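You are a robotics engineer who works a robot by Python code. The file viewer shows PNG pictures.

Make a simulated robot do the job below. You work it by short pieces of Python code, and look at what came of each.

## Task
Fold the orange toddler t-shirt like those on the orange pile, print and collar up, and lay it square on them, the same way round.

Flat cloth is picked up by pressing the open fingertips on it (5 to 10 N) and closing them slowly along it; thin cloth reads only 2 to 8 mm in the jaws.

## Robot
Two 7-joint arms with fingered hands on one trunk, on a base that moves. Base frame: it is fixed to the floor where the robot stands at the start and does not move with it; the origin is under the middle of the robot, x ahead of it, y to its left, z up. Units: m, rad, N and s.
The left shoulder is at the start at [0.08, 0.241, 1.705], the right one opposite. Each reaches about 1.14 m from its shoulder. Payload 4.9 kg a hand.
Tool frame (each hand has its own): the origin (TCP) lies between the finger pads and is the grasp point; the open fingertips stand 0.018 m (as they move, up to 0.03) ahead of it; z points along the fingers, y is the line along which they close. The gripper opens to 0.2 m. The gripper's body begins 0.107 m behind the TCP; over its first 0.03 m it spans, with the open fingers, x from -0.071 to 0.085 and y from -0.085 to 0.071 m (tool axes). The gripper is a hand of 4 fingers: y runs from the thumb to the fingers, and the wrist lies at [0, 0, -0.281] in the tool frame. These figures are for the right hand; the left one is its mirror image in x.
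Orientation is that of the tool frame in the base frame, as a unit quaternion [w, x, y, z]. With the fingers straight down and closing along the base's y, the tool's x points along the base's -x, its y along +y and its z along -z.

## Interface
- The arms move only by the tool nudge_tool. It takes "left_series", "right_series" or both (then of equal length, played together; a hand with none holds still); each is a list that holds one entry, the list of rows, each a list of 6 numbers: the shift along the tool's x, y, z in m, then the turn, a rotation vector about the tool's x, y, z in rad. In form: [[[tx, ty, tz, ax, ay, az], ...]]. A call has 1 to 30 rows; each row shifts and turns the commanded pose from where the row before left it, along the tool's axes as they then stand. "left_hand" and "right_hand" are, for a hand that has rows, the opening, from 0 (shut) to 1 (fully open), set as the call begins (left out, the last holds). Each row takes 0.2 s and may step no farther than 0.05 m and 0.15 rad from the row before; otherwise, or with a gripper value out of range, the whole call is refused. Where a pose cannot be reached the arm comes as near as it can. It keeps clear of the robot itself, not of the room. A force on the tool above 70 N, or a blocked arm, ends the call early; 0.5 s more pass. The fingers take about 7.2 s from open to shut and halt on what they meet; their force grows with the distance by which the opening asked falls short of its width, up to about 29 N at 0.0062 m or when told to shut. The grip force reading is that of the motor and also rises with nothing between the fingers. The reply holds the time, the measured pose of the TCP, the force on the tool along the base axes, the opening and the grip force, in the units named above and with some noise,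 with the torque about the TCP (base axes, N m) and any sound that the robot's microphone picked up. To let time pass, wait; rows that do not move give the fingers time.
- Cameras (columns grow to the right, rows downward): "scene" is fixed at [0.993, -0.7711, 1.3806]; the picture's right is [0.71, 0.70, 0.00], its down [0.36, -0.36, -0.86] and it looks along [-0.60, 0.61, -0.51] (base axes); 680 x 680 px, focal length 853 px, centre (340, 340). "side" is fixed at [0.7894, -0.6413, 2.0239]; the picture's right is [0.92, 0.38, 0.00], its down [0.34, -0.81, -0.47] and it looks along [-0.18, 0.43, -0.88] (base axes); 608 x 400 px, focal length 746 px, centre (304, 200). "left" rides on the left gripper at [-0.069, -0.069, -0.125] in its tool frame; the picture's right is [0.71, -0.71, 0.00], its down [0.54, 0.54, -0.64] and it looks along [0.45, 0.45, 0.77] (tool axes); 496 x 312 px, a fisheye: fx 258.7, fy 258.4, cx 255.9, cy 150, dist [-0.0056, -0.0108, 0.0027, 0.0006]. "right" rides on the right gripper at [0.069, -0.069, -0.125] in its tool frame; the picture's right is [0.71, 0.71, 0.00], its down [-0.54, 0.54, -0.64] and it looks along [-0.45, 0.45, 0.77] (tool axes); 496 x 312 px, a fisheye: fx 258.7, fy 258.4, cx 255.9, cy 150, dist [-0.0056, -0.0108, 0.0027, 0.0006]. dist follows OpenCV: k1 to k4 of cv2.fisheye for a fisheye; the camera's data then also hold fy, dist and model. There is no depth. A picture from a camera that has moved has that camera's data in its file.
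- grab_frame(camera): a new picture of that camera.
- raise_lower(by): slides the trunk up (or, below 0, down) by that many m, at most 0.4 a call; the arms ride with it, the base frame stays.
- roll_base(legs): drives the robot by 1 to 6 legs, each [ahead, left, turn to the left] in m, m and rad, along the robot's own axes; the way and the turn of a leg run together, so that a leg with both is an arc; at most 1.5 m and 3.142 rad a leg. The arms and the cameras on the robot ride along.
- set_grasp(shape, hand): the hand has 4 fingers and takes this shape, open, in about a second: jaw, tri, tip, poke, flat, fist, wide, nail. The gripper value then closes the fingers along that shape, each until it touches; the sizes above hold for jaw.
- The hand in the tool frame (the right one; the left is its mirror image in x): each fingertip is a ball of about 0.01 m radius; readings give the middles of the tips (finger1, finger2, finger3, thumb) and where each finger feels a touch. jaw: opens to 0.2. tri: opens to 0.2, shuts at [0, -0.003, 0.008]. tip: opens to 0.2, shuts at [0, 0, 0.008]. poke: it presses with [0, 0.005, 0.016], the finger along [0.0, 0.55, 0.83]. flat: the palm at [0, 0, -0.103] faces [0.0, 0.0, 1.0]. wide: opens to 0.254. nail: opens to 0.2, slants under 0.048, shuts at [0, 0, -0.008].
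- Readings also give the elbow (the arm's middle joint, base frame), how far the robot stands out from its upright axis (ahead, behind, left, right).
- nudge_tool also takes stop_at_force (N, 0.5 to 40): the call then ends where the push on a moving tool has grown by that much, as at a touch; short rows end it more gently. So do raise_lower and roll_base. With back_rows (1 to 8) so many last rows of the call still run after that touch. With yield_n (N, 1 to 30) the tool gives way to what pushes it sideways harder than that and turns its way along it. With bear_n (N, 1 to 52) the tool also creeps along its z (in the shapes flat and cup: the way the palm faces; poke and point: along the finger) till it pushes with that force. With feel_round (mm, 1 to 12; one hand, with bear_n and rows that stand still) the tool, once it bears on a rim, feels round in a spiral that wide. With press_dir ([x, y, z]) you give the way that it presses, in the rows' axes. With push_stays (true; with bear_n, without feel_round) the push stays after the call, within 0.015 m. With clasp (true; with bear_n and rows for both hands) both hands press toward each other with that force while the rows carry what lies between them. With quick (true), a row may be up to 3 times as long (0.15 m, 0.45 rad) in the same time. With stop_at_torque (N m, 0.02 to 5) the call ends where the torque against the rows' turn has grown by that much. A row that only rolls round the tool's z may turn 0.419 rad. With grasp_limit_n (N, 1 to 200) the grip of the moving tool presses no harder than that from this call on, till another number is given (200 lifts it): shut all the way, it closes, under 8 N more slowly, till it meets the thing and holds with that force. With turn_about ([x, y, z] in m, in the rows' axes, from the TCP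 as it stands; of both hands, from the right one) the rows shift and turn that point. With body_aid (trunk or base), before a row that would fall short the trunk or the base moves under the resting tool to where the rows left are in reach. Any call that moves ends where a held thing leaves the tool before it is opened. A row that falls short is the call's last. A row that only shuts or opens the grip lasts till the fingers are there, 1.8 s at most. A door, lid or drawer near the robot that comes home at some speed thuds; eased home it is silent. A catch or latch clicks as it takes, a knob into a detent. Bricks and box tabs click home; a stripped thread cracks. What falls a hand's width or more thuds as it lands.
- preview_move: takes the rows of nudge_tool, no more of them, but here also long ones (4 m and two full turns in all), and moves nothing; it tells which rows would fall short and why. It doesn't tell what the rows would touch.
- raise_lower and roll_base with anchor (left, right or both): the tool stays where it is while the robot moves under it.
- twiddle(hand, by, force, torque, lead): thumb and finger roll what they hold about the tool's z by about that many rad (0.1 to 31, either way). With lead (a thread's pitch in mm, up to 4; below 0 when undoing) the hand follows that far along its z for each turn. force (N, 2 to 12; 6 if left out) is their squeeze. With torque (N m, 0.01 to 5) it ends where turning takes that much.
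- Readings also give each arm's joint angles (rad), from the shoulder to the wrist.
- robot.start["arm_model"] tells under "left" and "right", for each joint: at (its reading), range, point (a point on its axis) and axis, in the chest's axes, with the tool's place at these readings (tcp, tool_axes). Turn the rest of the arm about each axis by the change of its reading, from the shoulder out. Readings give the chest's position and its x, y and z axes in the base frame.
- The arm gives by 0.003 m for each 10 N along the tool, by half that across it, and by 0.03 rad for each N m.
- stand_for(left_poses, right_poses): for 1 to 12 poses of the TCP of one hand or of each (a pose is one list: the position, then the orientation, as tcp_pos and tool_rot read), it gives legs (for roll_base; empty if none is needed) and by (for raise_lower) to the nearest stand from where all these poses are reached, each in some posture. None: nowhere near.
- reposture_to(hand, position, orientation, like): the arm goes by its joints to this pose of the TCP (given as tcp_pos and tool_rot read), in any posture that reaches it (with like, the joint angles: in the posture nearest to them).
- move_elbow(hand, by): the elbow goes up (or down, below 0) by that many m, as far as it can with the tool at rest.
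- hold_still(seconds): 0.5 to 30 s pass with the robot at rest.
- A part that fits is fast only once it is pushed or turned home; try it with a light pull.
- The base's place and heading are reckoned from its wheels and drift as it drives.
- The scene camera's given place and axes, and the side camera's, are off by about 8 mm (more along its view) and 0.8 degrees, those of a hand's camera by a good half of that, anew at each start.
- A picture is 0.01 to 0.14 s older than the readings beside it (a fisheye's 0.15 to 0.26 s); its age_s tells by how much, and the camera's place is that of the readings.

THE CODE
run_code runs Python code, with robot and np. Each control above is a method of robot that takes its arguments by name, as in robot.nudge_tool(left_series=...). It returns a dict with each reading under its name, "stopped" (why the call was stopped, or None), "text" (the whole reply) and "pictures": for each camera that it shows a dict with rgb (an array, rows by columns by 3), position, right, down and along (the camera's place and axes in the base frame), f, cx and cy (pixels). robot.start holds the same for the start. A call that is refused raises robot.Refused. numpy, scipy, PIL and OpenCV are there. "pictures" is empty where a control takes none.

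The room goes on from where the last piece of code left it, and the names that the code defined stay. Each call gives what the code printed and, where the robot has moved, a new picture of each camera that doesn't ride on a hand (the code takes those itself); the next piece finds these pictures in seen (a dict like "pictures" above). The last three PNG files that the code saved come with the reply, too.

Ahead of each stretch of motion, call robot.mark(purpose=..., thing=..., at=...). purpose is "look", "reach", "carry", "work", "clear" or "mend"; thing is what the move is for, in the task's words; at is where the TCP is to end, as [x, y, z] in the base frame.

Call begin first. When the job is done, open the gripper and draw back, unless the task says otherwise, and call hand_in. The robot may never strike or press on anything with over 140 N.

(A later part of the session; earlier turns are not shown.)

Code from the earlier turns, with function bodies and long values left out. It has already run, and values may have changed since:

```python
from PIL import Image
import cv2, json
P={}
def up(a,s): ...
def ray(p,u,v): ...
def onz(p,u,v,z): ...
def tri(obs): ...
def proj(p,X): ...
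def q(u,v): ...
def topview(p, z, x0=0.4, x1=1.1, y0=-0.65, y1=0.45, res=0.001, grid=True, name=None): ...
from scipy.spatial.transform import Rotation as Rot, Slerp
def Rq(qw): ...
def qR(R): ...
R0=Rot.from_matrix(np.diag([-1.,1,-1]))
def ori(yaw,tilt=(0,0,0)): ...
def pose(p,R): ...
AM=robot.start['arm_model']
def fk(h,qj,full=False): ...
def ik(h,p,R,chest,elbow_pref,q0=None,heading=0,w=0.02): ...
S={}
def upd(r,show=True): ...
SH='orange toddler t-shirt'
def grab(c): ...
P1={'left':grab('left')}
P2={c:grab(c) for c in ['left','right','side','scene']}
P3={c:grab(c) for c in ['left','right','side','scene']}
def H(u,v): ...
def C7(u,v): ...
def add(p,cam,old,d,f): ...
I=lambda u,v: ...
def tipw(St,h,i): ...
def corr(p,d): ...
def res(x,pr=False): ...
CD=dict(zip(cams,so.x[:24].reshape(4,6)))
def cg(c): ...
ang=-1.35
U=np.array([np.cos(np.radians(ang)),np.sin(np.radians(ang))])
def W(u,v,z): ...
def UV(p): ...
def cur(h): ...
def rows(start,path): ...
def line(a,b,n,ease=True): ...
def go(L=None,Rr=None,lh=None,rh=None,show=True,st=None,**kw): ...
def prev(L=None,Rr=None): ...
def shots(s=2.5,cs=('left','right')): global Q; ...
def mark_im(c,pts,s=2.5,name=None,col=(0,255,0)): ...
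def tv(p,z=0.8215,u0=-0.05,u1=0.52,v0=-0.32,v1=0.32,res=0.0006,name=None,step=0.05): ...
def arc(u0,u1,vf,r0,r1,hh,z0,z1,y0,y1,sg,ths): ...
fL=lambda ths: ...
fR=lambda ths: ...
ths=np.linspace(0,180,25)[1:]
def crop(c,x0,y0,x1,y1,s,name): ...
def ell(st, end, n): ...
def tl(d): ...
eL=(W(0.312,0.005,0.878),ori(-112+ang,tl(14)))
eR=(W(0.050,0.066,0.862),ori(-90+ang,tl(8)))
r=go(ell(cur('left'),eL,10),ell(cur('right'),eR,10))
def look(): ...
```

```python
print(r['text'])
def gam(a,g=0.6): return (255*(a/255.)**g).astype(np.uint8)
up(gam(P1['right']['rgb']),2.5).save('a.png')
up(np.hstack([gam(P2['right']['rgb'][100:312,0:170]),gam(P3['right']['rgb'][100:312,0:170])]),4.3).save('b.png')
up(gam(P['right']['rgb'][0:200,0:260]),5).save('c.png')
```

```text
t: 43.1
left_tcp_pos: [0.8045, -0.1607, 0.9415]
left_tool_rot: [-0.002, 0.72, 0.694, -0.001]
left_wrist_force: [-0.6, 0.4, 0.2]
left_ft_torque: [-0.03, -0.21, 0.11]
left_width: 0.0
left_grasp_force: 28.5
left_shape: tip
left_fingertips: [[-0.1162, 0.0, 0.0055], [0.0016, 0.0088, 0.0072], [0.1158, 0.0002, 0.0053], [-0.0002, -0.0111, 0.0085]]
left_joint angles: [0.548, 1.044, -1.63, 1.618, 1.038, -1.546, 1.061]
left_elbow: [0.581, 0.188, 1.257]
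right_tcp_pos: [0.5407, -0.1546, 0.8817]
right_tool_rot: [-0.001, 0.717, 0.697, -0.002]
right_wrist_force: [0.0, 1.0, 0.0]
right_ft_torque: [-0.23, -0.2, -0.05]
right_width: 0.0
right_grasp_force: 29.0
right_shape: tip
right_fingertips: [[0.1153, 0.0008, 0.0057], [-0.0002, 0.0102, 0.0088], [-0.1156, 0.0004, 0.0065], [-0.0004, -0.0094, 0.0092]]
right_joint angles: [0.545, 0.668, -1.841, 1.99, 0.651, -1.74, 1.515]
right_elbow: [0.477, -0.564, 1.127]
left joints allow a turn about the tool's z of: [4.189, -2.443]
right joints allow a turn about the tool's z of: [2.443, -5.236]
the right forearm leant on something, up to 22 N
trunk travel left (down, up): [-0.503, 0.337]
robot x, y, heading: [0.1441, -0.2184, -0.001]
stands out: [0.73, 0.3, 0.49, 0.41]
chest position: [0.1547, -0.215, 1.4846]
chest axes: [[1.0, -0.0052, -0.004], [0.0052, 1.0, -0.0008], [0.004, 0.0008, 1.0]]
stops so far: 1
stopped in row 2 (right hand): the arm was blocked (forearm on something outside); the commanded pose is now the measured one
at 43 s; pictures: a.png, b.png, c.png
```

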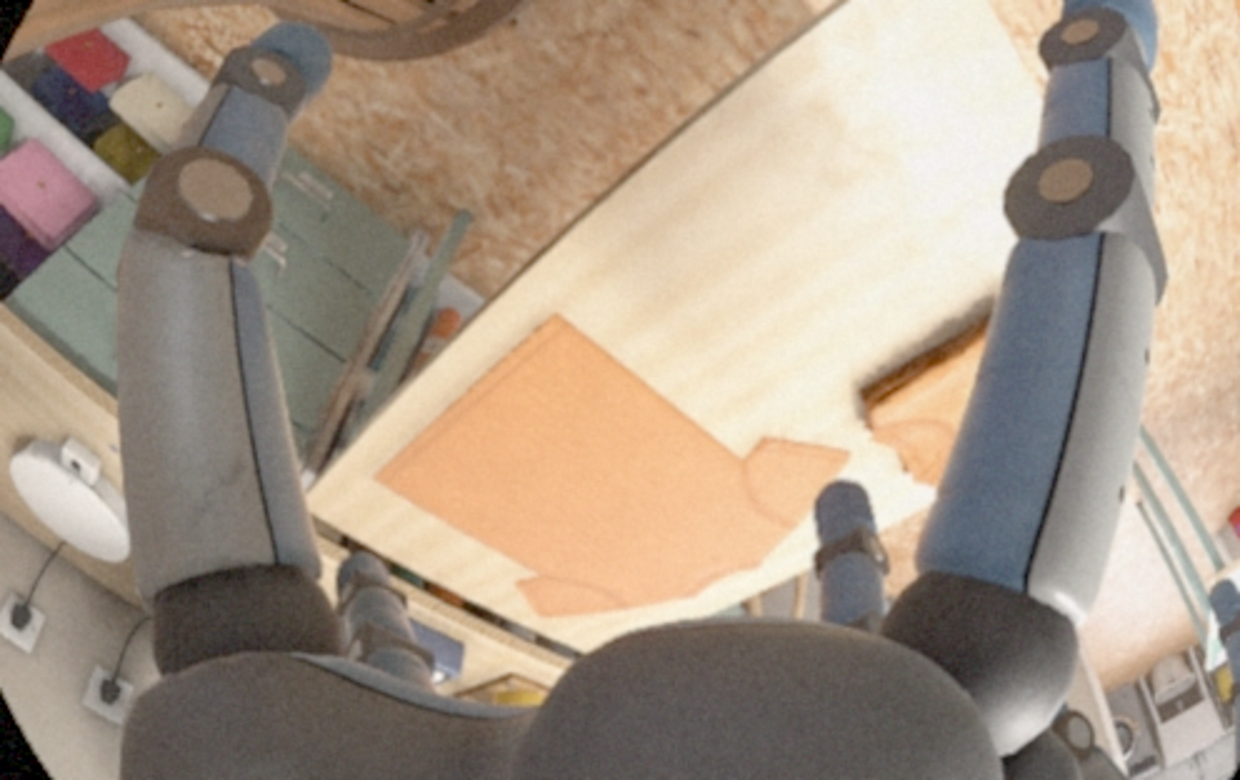

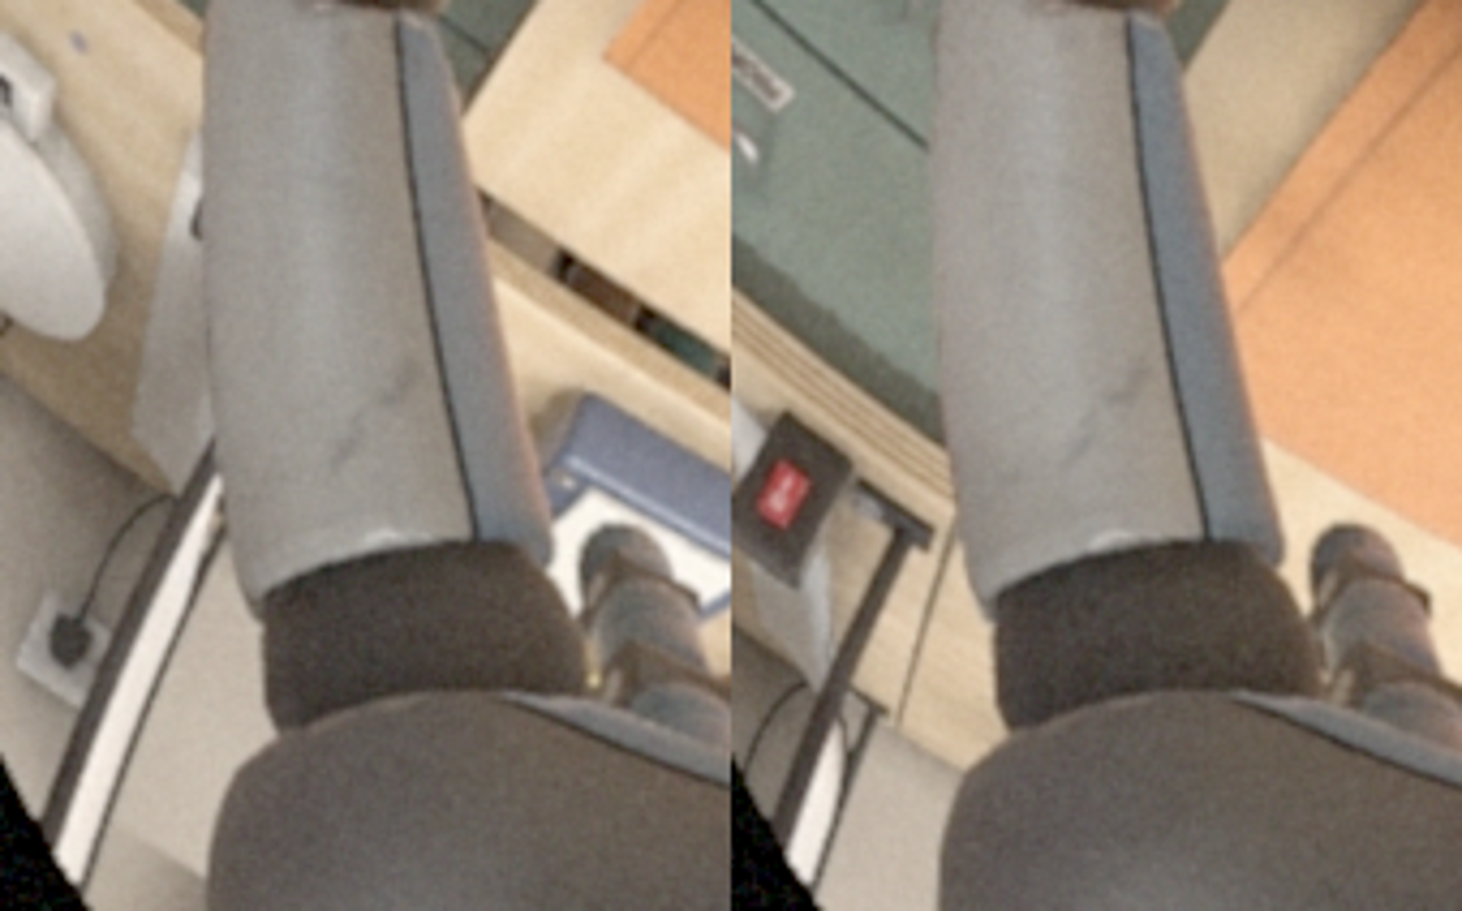

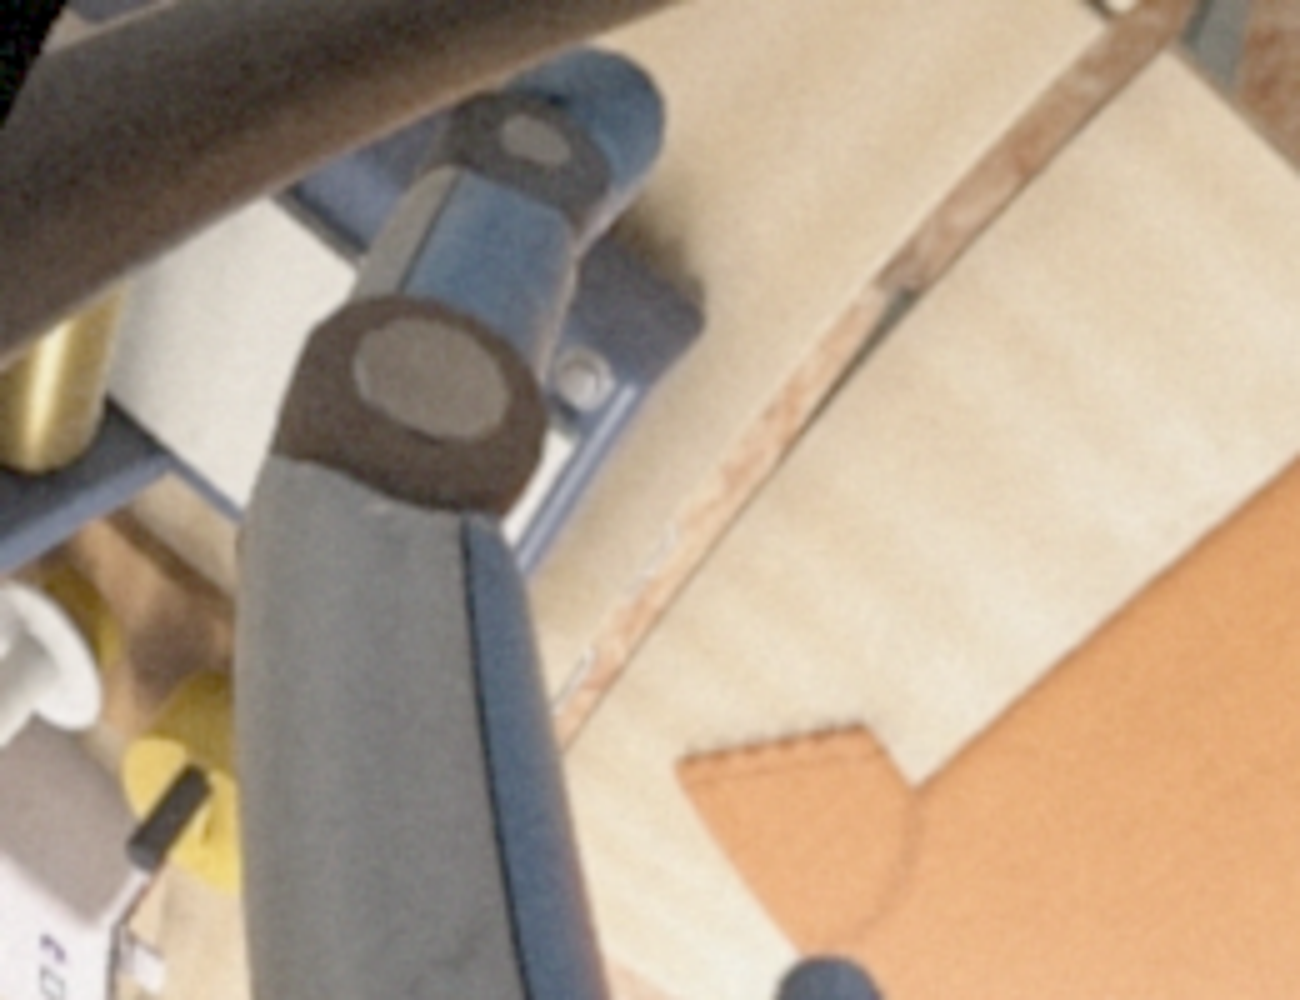

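```python
def cr(p): return corr(p,CD['right'])
def plane(p,a,b):
    o,d1=ray(p,*a);_,d2=ray(p,*b);n=np.cross(d1,d2);return o,n/np.linalg.norm(n)
pls=[plane(cr(P3['right']),(41.6,223.3),(13.7,297)),plane(cr(P2['right']),(50,204.7),(10.5,297.7)),plane(cr(P['right']),(0,49),(88,0))]
for z in [0.85,0.95,1.05,1.15,1.25]:
    A=np.array([n[:2] for o,n in pls]);b=np.array([n@o-n[2]*z for o,n in pls])
    print(z,np.linalg.lstsq(A,b,rcond=None)[0].round(3),np.linalg.solve(A[[0,2]],b[[0,2]]).round(3))
for z in [0.82,0.85,0.9]: print(z,onz(cr(P3['right']),41.6,223.3,z).round(3),onz(cr(P3['right']),33,266,z).round(3))
print(tri([(corr(P['scene'],CD['scene']),40,563),(cr(P['right']),221,3)]))
def persp(p,look,f=500,n=900):
    a=np.array(look)-p['position'];a/=np.linalg.norm(a);rt=np.cross(a,[0,0,1.]);rt/=np.linalg.norm(rt);dn=np.cross(a,rt)
    X,Y=np.meshgrid(np.arange(n*2//3)-n/3,np.arange(n)-n/2)
    D=p['position']+a+X.reshape(-1,1)/f*rt+Y.reshape(-1,1)/f*dn
    uv=proj(p,D).astype(np.float32)
    return cv2.remap(gam(p['rgb']),uv[:,0].reshape(X.shape),uv[:,1].reshape(X.shape),cv2.INTER_CUBIC)
Image.fromarray(np.hstack([persp(cr(p),(0.45,-0.66,0.98),f=900) for p in (P2['right'],P3['right'],grab('right'))])).save('a.png')
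```

```text
0.85 [ 0.415 -0.637] [ 0.417 -0.639]
0.95 [ 0.417 -0.632] [ 0.42  -0.635]
1.05 [ 0.42  -0.628] [ 0.424 -0.63 ]
1.15 [ 0.423 -0.623] [ 0.427 -0.626]
1.25 [ 0.425 -0.618] [ 0.43  -0.622]
0.82 [ 0.406 -0.742  0.82 ] [ 0.39  -1.392  0.82 ]
0.85 [ 0.415 -0.655  0.85 ] [ 0.4   -1.226  0.85 ]
0.9 [ 0.43 -0.51  0.9 ] [ 0.419 -0.948  0.9  ]
(array([ 0.4457, -0.5765,  0.8621]), [0.0042, 0.0042])
at 44 s; pictures: a.png
```

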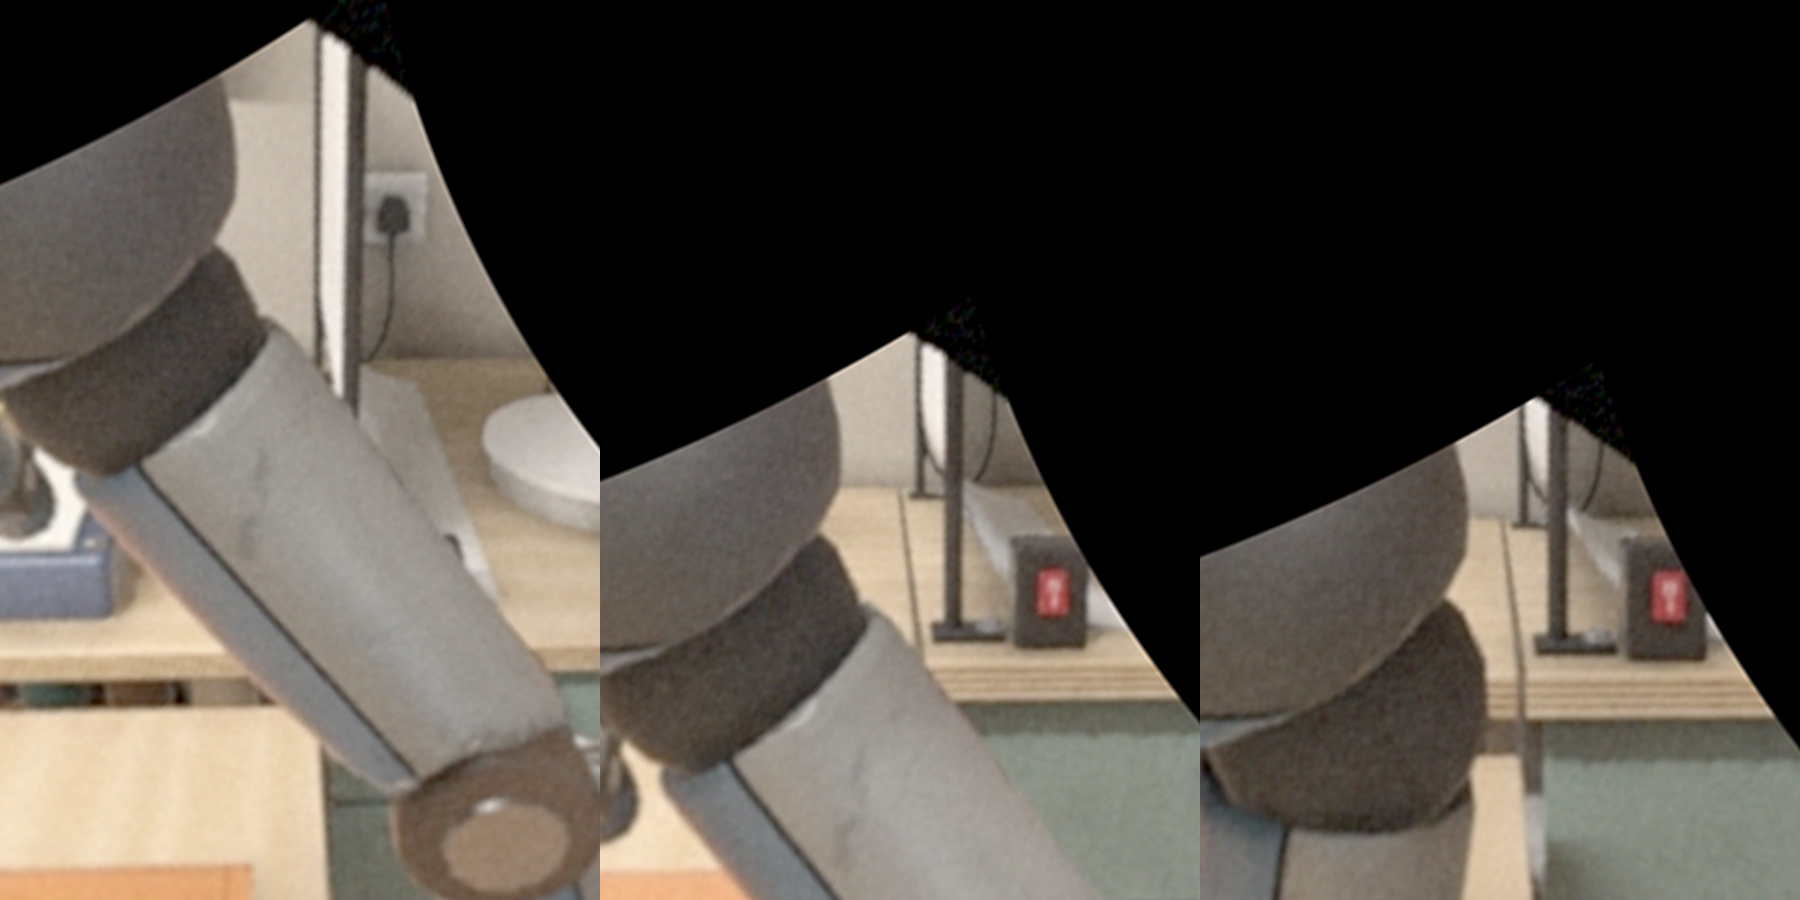

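```python
def circle(h,tcp,R,chest):
    sh=np.array(chest)+np.array(AM[h]['point'][1]);wr=np.array(tcp)+R.apply([0,0,-0.281])
    d=np.linalg.norm(wr-sh);n=(wr-sh)/d;a=(0.449**2-0.415**2+d*d)/(2*d);rr=np.sqrt(max(0.449**2-a*a,0))
    dn=np.array([0,0,-1.]);dn-=n*(dn@n);dn/=np.linalg.norm(dn);o=np.cross(dn,n)*(1 if h=='right' else -1)
    if o[1]*(1 if h=='left' else -1)<0:o=-o
    out=[]
    for sw in [0,15,30,45,60]:
        e=sh+a*n+rr*(np.cos(np.radians(sw))*dn+np.sin(np.radians(sw))*o)
        out.append((sw,e.round(3).tolist(),round(float(np.arccos((wr-e)@R.apply([0,0,1])/0.415)),2)))
    return round(d,3),out
ch=S['chest position']
print(circle('right',*cur('right'),ch));print(circle('right',*eR,ch))
for dy in [0,0.12,0.2]:
    c2=np.array(ch)+[0,dy,0];print('dy',dy)
    print(' eR',circle('right',*eR,c2))
    print(' Rfar',circle('right',W(0.30,-0.22,0.84),ori(0),c2))
    print(' Lnear',circle('left',W(0.03,-0.14,0.84),ori(0),c2))
    print(' eL',circle('left',*eL,c2))
```

```text
(np.float64(0.54), [(0, [0.256, -0.428, 1.038], 1.88), (15, [0.321, -0.486, 1.047], 1.86), (30, [0.392, -0.531, 1.074], 1.79), (45, [0.463, -0.559, 1.117], 1.68), (60, [0.53, -0.569, 1.173], 1.55)])
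(np.float64(0.523), [(0, [0.222, -0.458, 1.036], 1.74), (15, [0.28, -0.526, 1.045], 1.69), (30, [0.347, -0.579, 1.071], 1.61), (45, [0.418, -0.616, 1.112], 1.51), (60, [0.488, -0.632, 1.165], 1.37)])
dy 0
 eR (np.float64(0.523), [(0, [0.222, -0.458, 1.036], 1.74), (15, [0.28, -0.526, 1.045], 1.69), (30, [0.347, -0.579, 1.071], 1.61), (45, [0.418, -0.616, 1.112], 1.51), (60, [0.488, -0.632, 1.165], 1.37)])
 Rfar (np.float64(0.67), [(0, [0.38, -0.459, 1.063], 1.71), (15, [0.383, -0.53, 1.07], 1.69), (30, [0.395, -0.596, 1.093], 1.64), (45, [0.416, -0.653, 1.13], 1.55), (60, [0.445, -0.697, 1.177], 1.44)])
 Lnear (np.float64(0.626), [(0, [0.288, -0.054, 1.047], 1.75), (15, [0.354, -0.015, 1.056], 1.73), (30, [0.423, 0.012, 1.08], 1.67), (45, [0.489, 0.025, 1.118], 1.58), (60, [0.548, 0.023, 1.168], 1.46)])
 eL (np.float64(0.752), [(0, [0.452, -0.105, 1.118], 1.77), (15, [0.483, -0.06, 1.125], 1.78), (30, [0.518, -0.02, 1.144], 1.76), (45, [0.553, 0.01, 1.174], 1.7), (60, [0.587, 0.029, 1.214], 1.62)])
dy 0.12
 eR (np.float64(0.482), [(0, [0.166, -0.355, 1.041], 1.76), (15, [0.205, -0.44, 1.05], 1.71), (30, [0.258, -0.512, 1.075], 1.63), (45, [0.321, -0.569, 1.114], 1.51), (60, [0.39, -0.605, 1.166], 1.38)])
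 Rfar (np.float64(0.684), [(0, [0.392, -0.374, 1.069], 1.7), (15, [0.38, -0.441, 1.076], 1.68), (30, [0.378, -0.506, 1.099], 1.62), (45, [0.386, -0.565, 1.134], 1.54), (60, [0.404, -0.612, 1.18], 1.43)])
 Lnear (np.float64(0.712), [(0, [0.325, -0.026, 1.082], 1.66), (15, [0.382, 0.001, 1.089], 1.65), (30, [0.44, 0.018, 1.11], 1.6), (45, [0.494, 0.025, 1.144], 1.52), (60, [0.54, 0.021, 1.187], 1.41)])
 eL (np.float64(0.814), [(0, [0.485, -0.058, 1.178], 1.65), (15, [0.51, -0.03, 1.183], 1.66), (30, [0.536, -0.007, 1.196], 1.64), (45, [0.562, 0.011, 1.217], 1.6), (60, [0.586, 0.021, 1.244], 1.55)])
dy 0.2
 eR (np.float64(0.47), [(0, [0.145, -0.261, 1.044], 1.78), (15, [0.163, -0.354, 1.053], 1.73), (30, [0.198, -0.438, 1.077], 1.65), (45, [0.247, -0.508, 1.116], 1.53), (60, [0.308, -0.56, 1.167], 1.39)])
 Rfar (np.float64(0.705), [(0, [0.407, -0.323, 1.079], 1.67), (15, [0.387, -0.385, 1.086], 1.65), (30, [0.377, -0.445, 1.108], 1.6), (45, [0.377, -0.501, 1.142], 1.52), (60, [0.388, -0.548, 1.186], 1.41)])
 Lnear (np.float64(0.774), [(0, [0.345, -0.014, 1.125], 1.56), (15, [0.391, 0.005, 1.13], 1.55), (30, [0.436, 0.017, 1.147], 1.51), (45, [0.478, 0.021, 1.174], 1.44), (60, [0.514, 0.017, 1.209], 1.36)])
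 eL (np.float64(0.863), [(0, [0.522, -0.049, 1.288], 1.4), (15, [0.527, -0.044, 1.289], 1.4), (30, [0.532, -0.041, 1.291], 1.4), (45, [0.537, -0.038, 1.295], 1.39), (60, [0.541, -0.036, 1.299], 1.38)])
at 44 s; pictures: none, as the robot has not moved
```

```python
robot.mark(purpose='mend',thing='right elbow, clear of the bench post',at=S['right_tcp_pos'])
r=upd(robot.move_elbow(hand='right',by=-0.075));print(r['text'][-400:])
POST=np.array([0.423,-0.625])
print(np.linalg.norm(np.array(S['right_elbow'][:2])-POST))
prev(ell(cur('left'),eL,10),ell(cur('right'),eR,10))
```

```text
t 45.0 stopped stopped (right hand): the arm was blocked; the commanded pose is now the measured one
  left [0.8046, -0.1602, 0.9411] yaw -92.1 z [-0.01  0.   -1.  ] F [-0.3, -0.9, 0.3] w 0.0 g 29.4 elb [0.581, 0.188, 1.258] q [0.548, 1.042, -1.632, 1.614, 1.037, -1.545, 1.059]
  right [0.5409, -0.1547, 0.8814] yaw -91.6 z [-0.01  0.   -1.  ] F [0.3, 1.3, 0.1] w 0.0 g 28.8 elb [0.406, -0.54, 1.083] q [0.637, 0.464, -1.763, 1.986, 0.48, -1.859, 1.316]
right forearm leant on something, up to 22 N
trunk travel left (down, up): [-0.504, 0.336]
robot x, y, heading: [0.1441, -0.2183, -0.001]
stands out: [0.73, 0.3, 0.49, 0.4]
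chest position: [0.1551, -0.2146, 1.486]
chest axes: [[1.0, -0.0049, -0.0043], [0.0049, 1.0, -0.0009], [0.0043, 0.0009, 1.0]]
stops so far: 2
stopped (right hand): the arm was blocked; the commanded pose is now the measured one
0.0866833317310773
every row is in reach
left fingertips at the last pose, as now bent (base frame): [[0.762, -0.351, 0.846], [0.817, -0.25, 0.87], [0.854, -0.144, 0.898], [0.798, -0.243, 0.871]]
right fingertips at the last pose, as now bent (base frame): [[0.55, -0.067, 0.873], [0.558, -0.181, 0.854], [0.545, -0.296, 0.84], [0.538, -0.181, 0.854]]
at 45 s; pictures: scene, side
```

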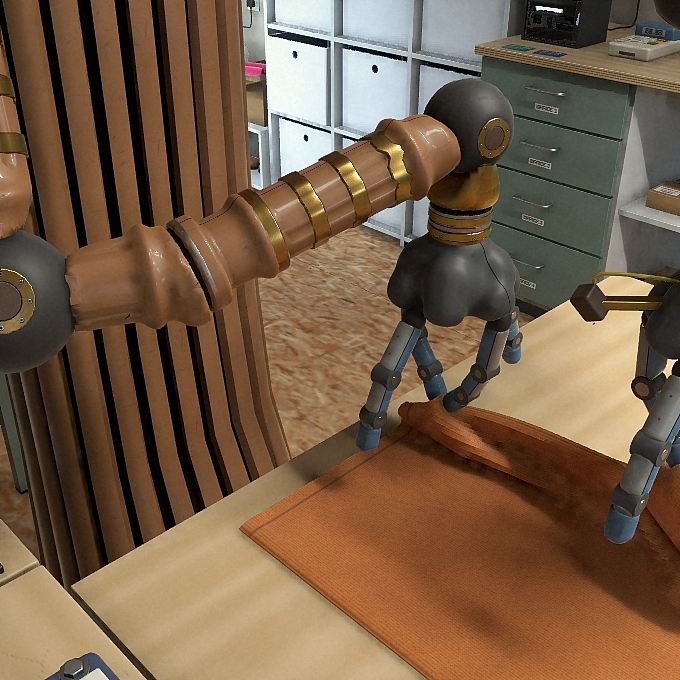

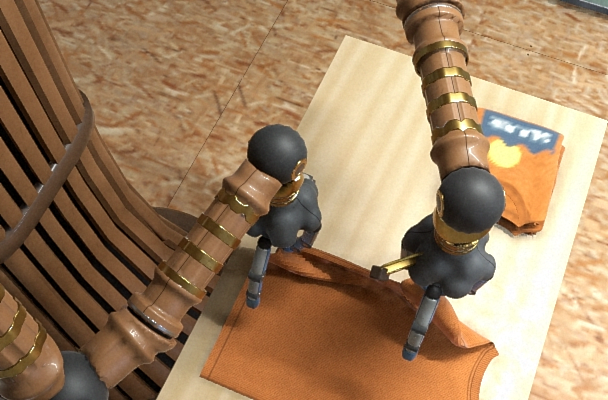

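```python
print(r['text'])
g=grab('right')
Image.fromarray(np.hstack([persp(cr(p),(0.40,-0.66,0.93),f=1300) for p in (P3['right'],Q['right'] if 0 else g)])).save('a.png')
gl=cg('left');up(gam(gl['rgb']),2.5).save('b.png')
```

```text
t: 45.0
left_tcp_pos: [0.8046, -0.1602, 0.9411]
left_tool_rot: [-0.003, 0.72, 0.694, -0.001]
left_wrist_force: [-0.3, -0.9, 0.3]
left_ft_torque: [0.3, -0.17, -0.08]
left_width: 0.0
left_grasp_force: 29.4
left_shape: tip
left_fingertips: [[-0.1162, 0.0, 0.0055], [0.0016, 0.0088, 0.0072], [0.1158, 0.0002, 0.0053], [-0.0002, -0.0111, 0.0085]]
left_joint angles: [0.548, 1.042, -1.632, 1.614, 1.037, -1.545, 1.059]
left_elbow: [0.581, 0.188, 1.258]
right_tcp_pos: [0.5409, -0.1547, 0.8814]
right_tool_rot: [-0.003, 0.717, 0.697, -0.003]
right_wrist_force: [0.3, 1.3, 0.1]
right_ft_torque: [-0.34, -0.07, -0.13]
right_width: 0.0
right_grasp_force: 28.8
right_shape: tip
right_fingertips: [[0.1153, 0.0008, 0.0057], [-0.0002, 0.0102, 0.0088], [-0.1156, 0.0004, 0.0065], [-0.0004, -0.0094, 0.0092]]
right_joint angles: [0.637, 0.464, -1.763, 1.986, 0.48, -1.859, 1.316]
right_elbow: [0.406, -0.54, 1.083]
right hand out of reach, approached as far as the arm can: row 1
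the right forearm leant on something, up to 22 N
trunk travel left (down, up): [-0.504, 0.336]
robot x, y, heading: [0.1441, -0.2183, -0.001]
stands out: [0.73, 0.3, 0.49, 0.4]
chest position: [0.1551, -0.2146, 1.486]
chest axes: [[1.0, -0.0049, -0.0043], [0.0049, 1.0, -0.0009], [0.0043, 0.0009, 1.0]]
stops so far: 2
stopped (right hand): the arm was blocked; the commanded pose is now the measured one
at 45 s; pictures: a.png, b.png
```

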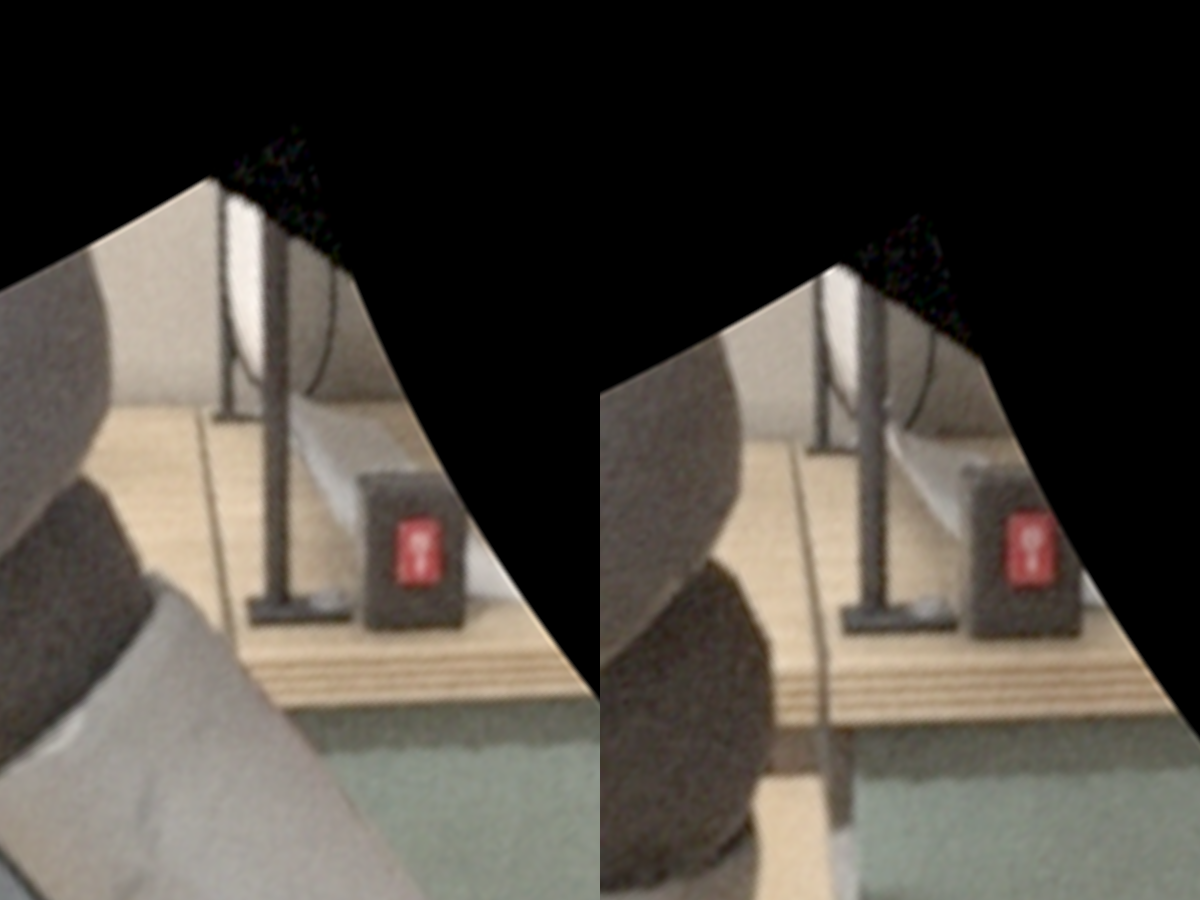

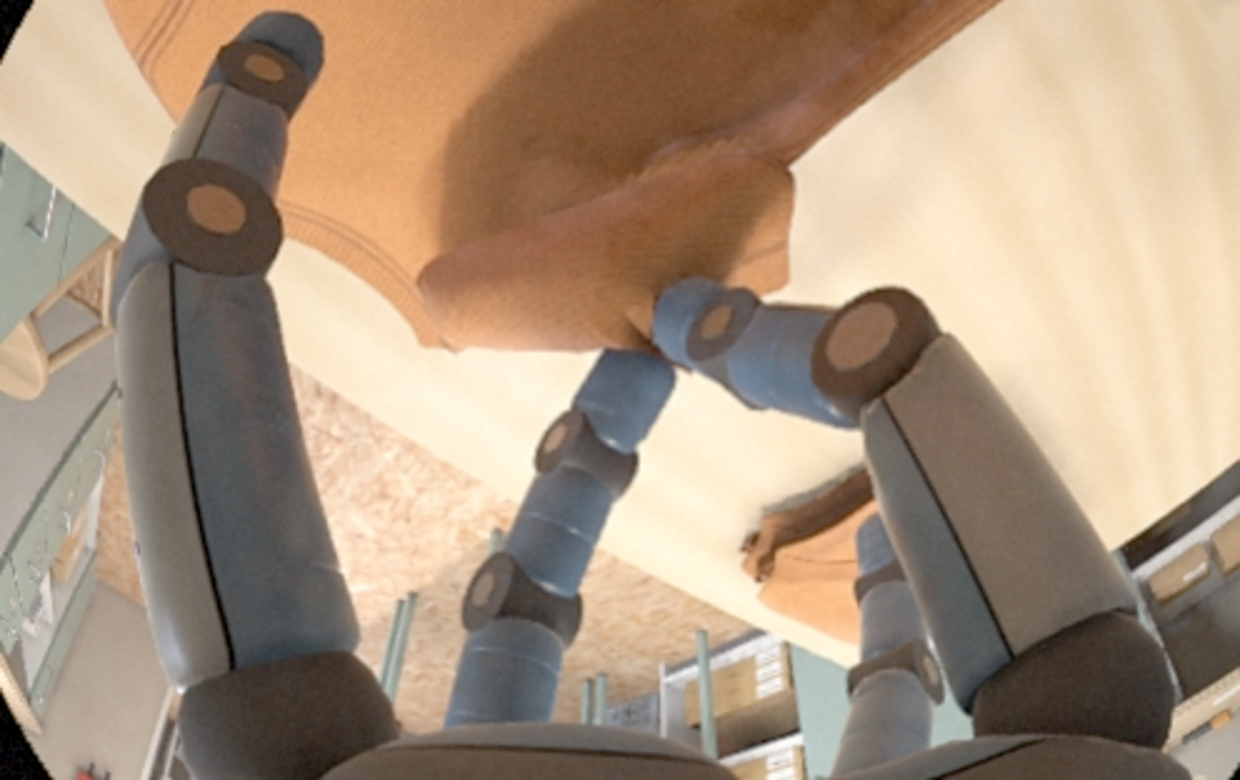

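```python
robot.mark(purpose='mend',thing='right elbow, clear of the bench post',at=S['right_tcp_pos'])
r=upd(robot.roll_base(legs=[[0,0.14,0]],anchor='both'));print(r['text'][-420:])
print(np.linalg.norm(np.array(S['right_elbow'][:2])-POST))
shots(cs=());look()
```

```text
t 48.0 stopped stopped in leg 1: the robot was blocked (no touch is felt but through what it carries); the commanded pose is now the measured one
  left [0.8046, -0.16, 0.9417] yaw -91.9 z [-0.01  0.   -1.  ] F [-1.7, -2.5, 0.8] w 0.0 g 29.0 elb [0.587, 0.191, 1.256] q [0.497, 1.033, -1.609, 1.592, 1.03, -1.553, 1.08]
  right [0.5401, -0.1533, 0.8815] yaw -91.5 z [-0.01 -0.   -1.  ] F [-0.7, -0.3, -0.5] w 0.0 g 29.0 elb [0.401, -0.539, 1.084] q [0.735, 0.478, -1.836, 2.023, 0.487, -1.854, 1.302]
-0.504, 0.336]
robot x, y, heading: [0.1505, -0.1922, -0.001]
stands out: [0.73, 0.3, 0.47, 0.42]
chest position: [0.1557, -0.1919, 1.4862]
chest axes: [[1.0, -0.0033, -0.0041], [0.0033, 1.0, -0.0022], [0.0041, 0.0022, 1.0]]
hardest press of base, trunk or arm so far: 52 N
stops so far: 3
stopped in leg 1: the robot was blocked (no touch is felt but through what it carries); the commanded pose is now the measured one
0.08876936408468855
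at 48 s; hardest press of base, trunk or arm so far: 52 N; pictures: scene, side, a.png, b.png, c.png
```

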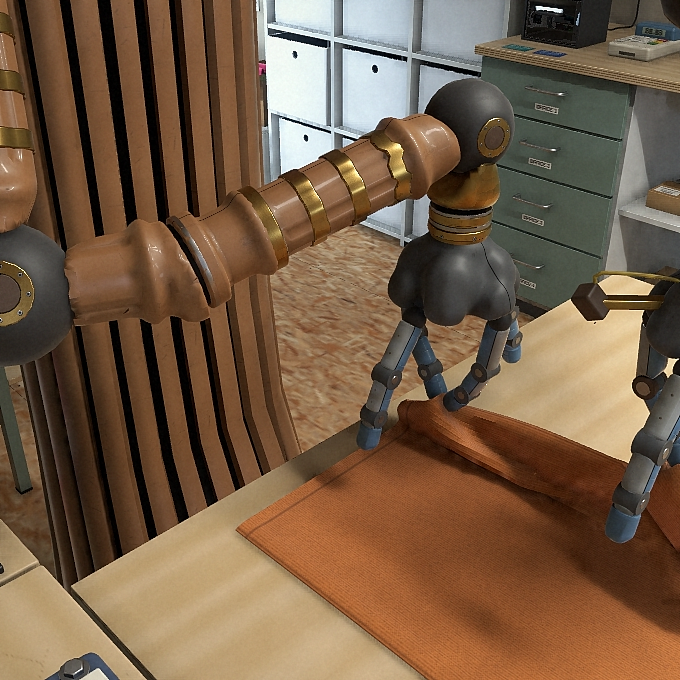

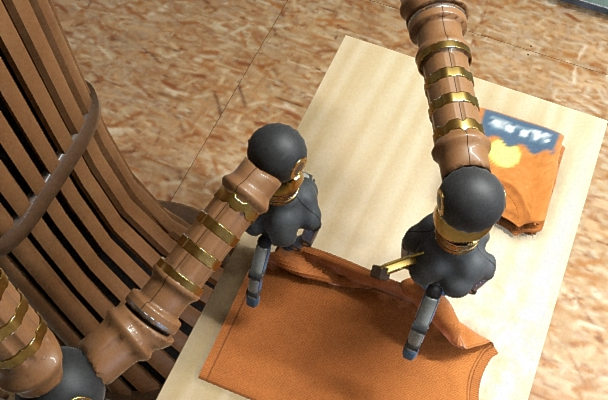

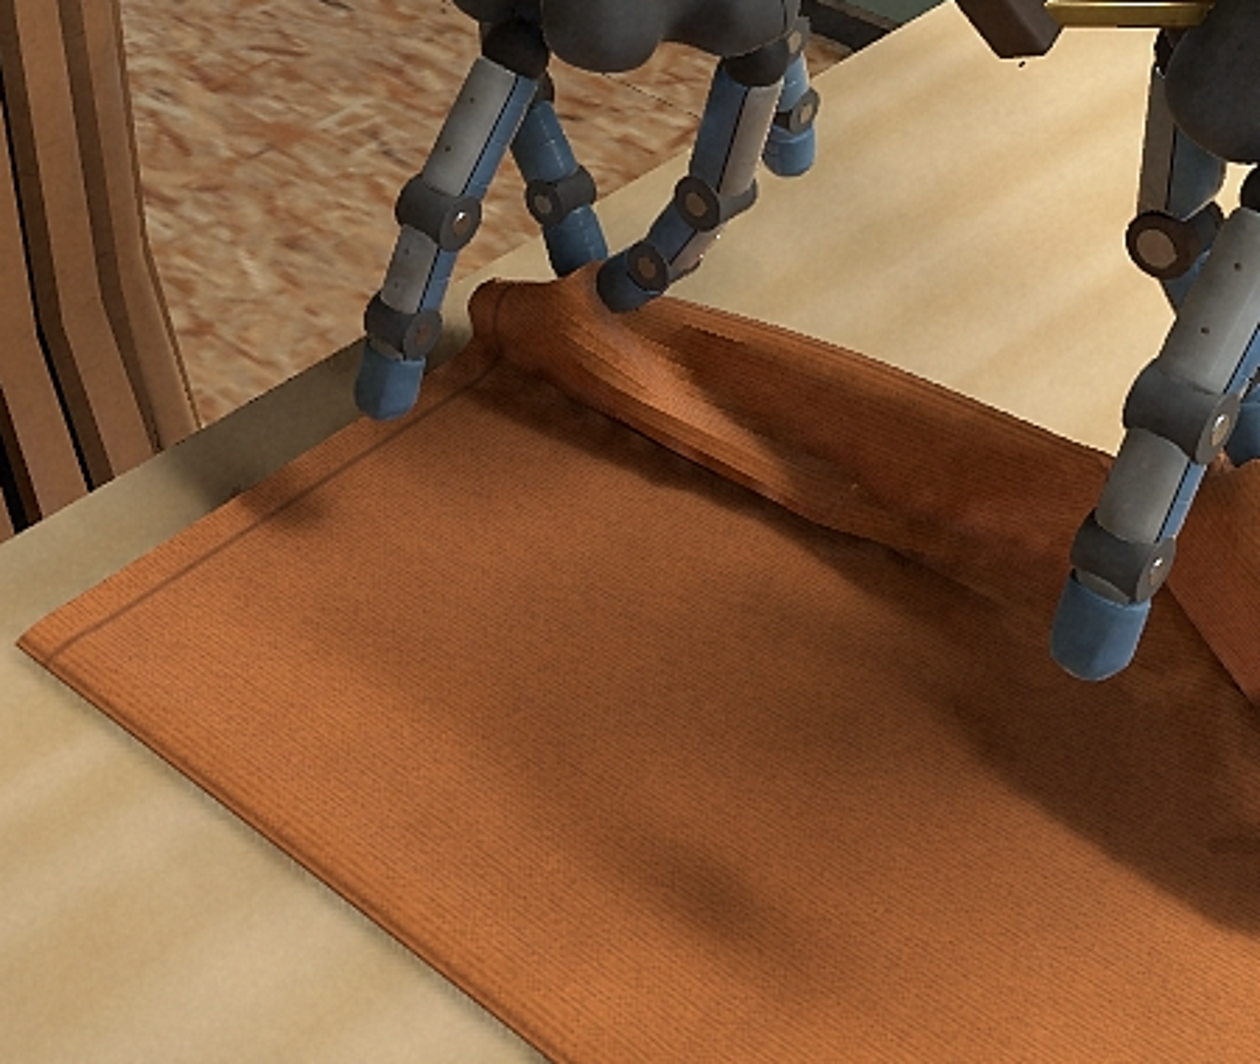

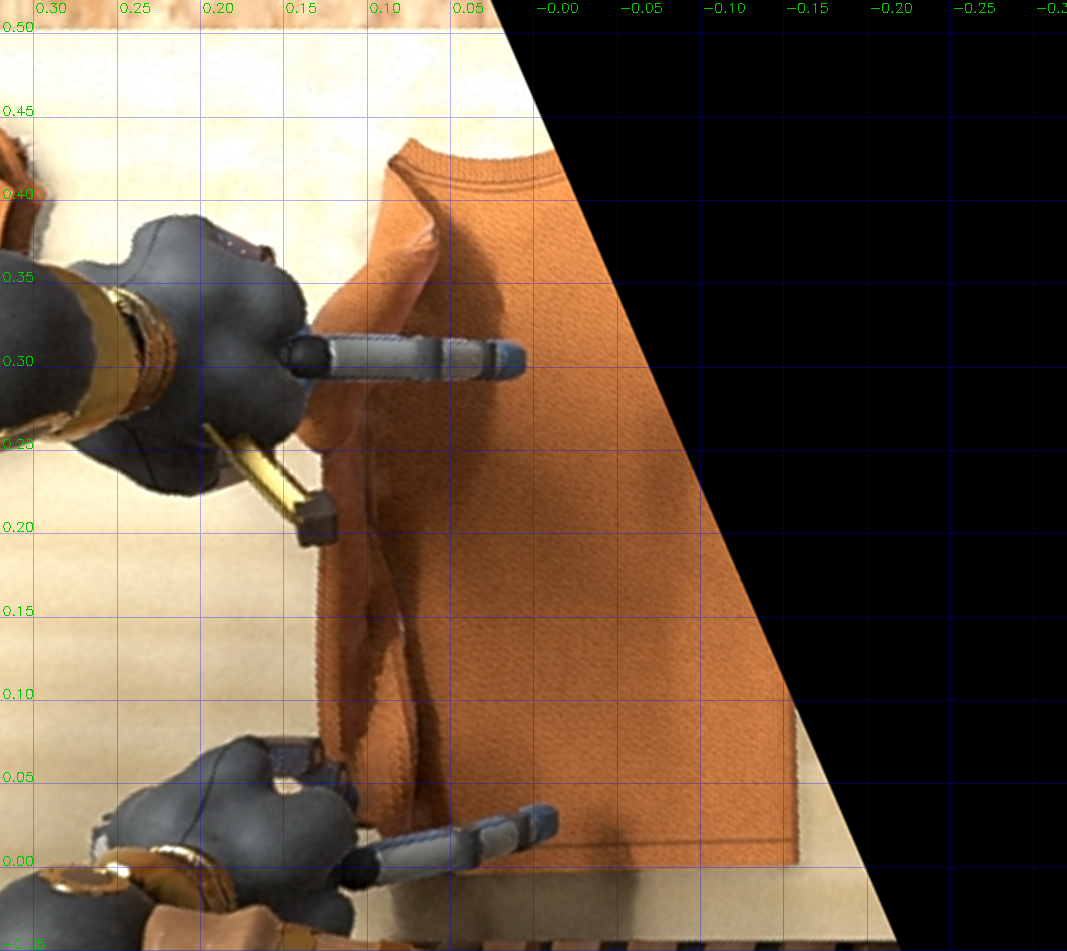

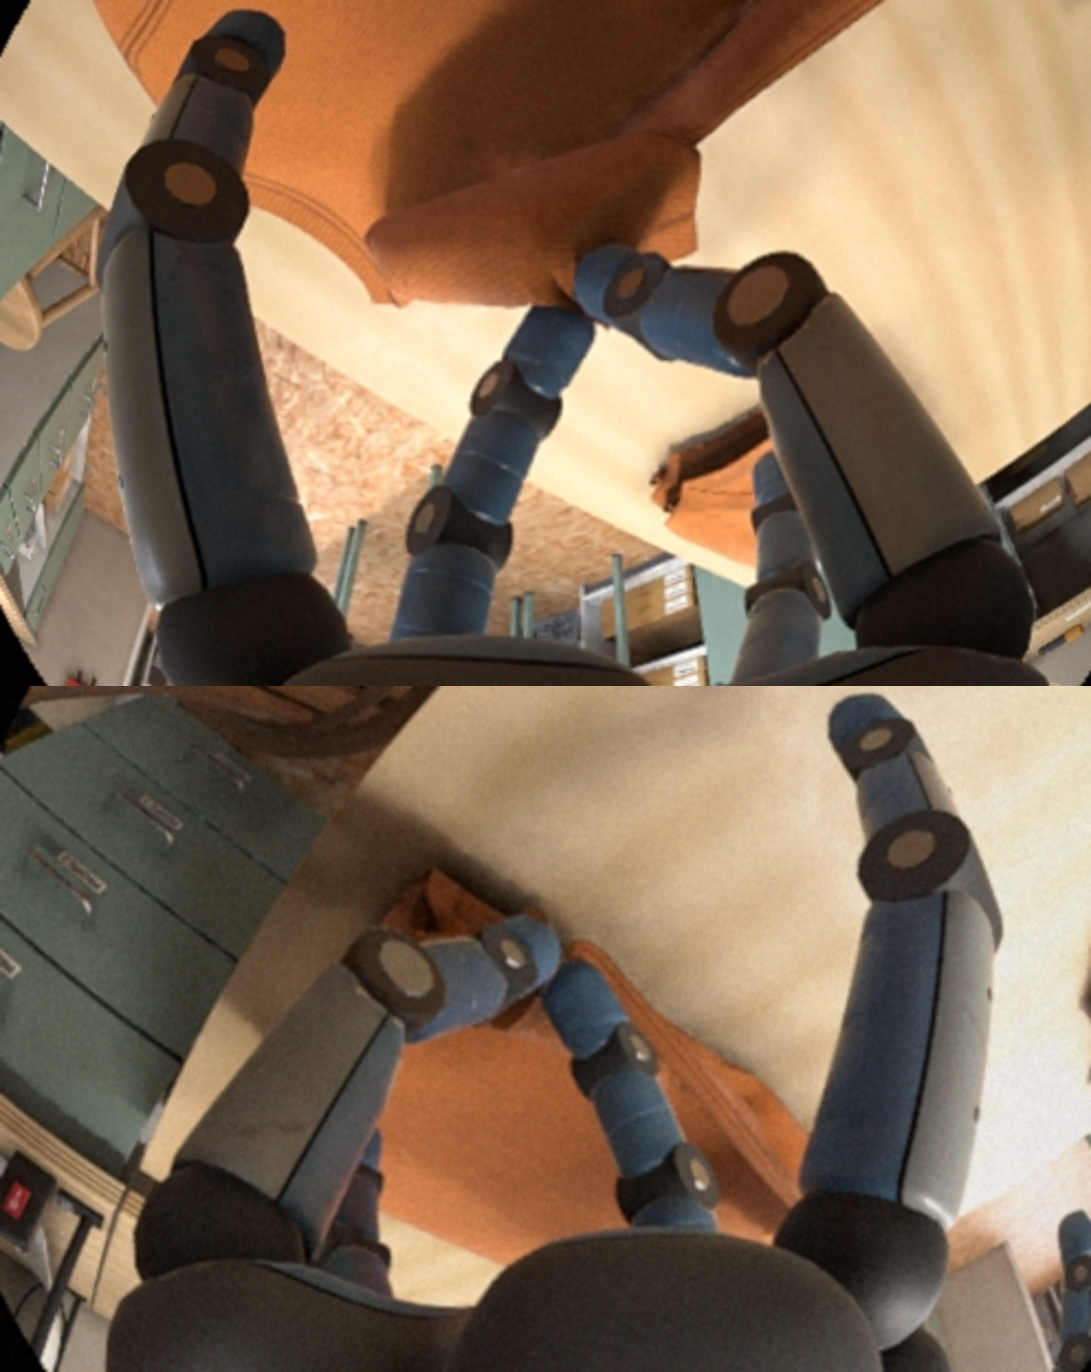

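```python
print(r['text'])
def swiv(h,tcp,R,chest,e):
    sh=np.array(chest)+np.array(AM[h]['point'][1]);wr=np.array(tcp)+R.apply([0,0,-0.281])
    n=(wr-sh)/np.linalg.norm(wr-sh);dn=np.array([0,0,-1.]);dn-=n*(dn@n);dn/=np.linalg.norm(dn);o=np.cross(dn,n)
    if o[1]*(1 if h=='left' else -1)<0:o=-o
    d=np.array(e)-sh;return round(float(np.degrees(np.arctan2(d@o,d@dn))),1)
c_=[0.155,-0.2145,1.485]
for t,e in [((0.5495,-0.1087,0.9299),(0.495,-0.513,1.128)),((0.5414,-0.0944,0.8571),(0.49,-0.508,1.125)),((0.5407,-0.0951,0.8404),(0.484,-0.509,1.121)),((0.5564,-0.0957,0.8417),(0.489,-0.508,1.124)),((0.5413,-0.1542,0.8814),(0.478,-0.562,1.128)),((0.5409,-0.1547,0.8814),(0.406,-0.54,1.083))]:
    print('R',swiv('right',t,R0,c_,e))
print('R now',swiv('right',S['right_tcp_pos'],R0,S['chest position'],S['right_elbow']))
for t,e in [((0.82,-0.0289,0.9606),(0.528,0.269,1.254)),((0.8062,-0.0289,0.8562),(0.504,0.25,1.211)),((0.8069,-0.0298,0.8402),(0.502,0.243,1.204)),((0.8045,-0.1573,0.942),(0.578,0.192,1.257))]:
    print('L',swiv('left',t,R0,c_,e))
print('L now',swiv('left',S['left_tcp_pos'],R0,S['chest position'],S['left_elbow']))
up(gam(Q['right']['rgb'][0:200,0:260],0.5),5).save('a.png')
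```

```text
t: 48.0
left_tcp_pos: [0.8046, -0.16, 0.9417]
left_tool_rot: [-0.003, 0.719, 0.695, -0.001]
left_wrist_force: [-1.7, -2.5, 0.8]
left_ft_torque: [0.54, -0.37, -0.13]
left_width: 0.0
left_grasp_force: 29.0
left_shape: tip
left_fingertips: [[-0.1162, 0.0, 0.0055], [0.0016, 0.0088, 0.0072], [0.1158, 0.0002, 0.0053], [-0.0002, -0.0111, 0.0085]]
left_joint angles: [0.497, 1.033, -1.609, 1.592, 1.03, -1.553, 1.08]
left_elbow: [0.587, 0.191, 1.256]
right_tcp_pos: [0.5401, -0.1533, 0.8815]
right_tool_rot: [-0.003, 0.716, 0.698, -0.004]
right_wrist_force: [-0.7, -0.3, -0.5]
right_ft_torque: [-0.01, -0.3, -0.08]
right_width: 0.0
right_grasp_force: 29.0
right_shape: tip
right_fingertips: [[0.1153, 0.0008, 0.0057], [-0.0002, 0.0102, 0.0088], [-0.1156, 0.0004, 0.0065], [-0.0004, -0.0094, 0.0092]]
right_joint angles: [0.735, 0.478, -1.836, 2.023, 0.487, -1.854, 1.302]
right_elbow: [0.401, -0.539, 1.084]
the right forearm leant on something, up to 69 N
trunk travel left (down, up): [-0.504, 0.336]
robot x, y, heading: [0.1505, -0.1922, -0.001]
stands out: [0.73, 0.3, 0.47, 0.42]
chest position: [0.1557, -0.1919, 1.4862]
chest axes: [[1.0, -0.0033, -0.0041], [0.0033, 1.0, -0.0022], [0.0041, 0.0022, 1.0]]
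hardest press of base, trunk or arm so far: 52 N
stops so far: 3
stopped in leg 1: the robot was blocked (no touch is felt but through what it carries); the commanded pose is now the measured one
R 44.5
R 47.3
R 47.0
R 47.6
R 48.2
R 33.3
R now 34.5
L 67.7
L 66.8
L 66.3
L 69.6
L now 68.9
at 48 s; hardest press of base, trunk or arm so far: 52 N; pictures: a.png
```

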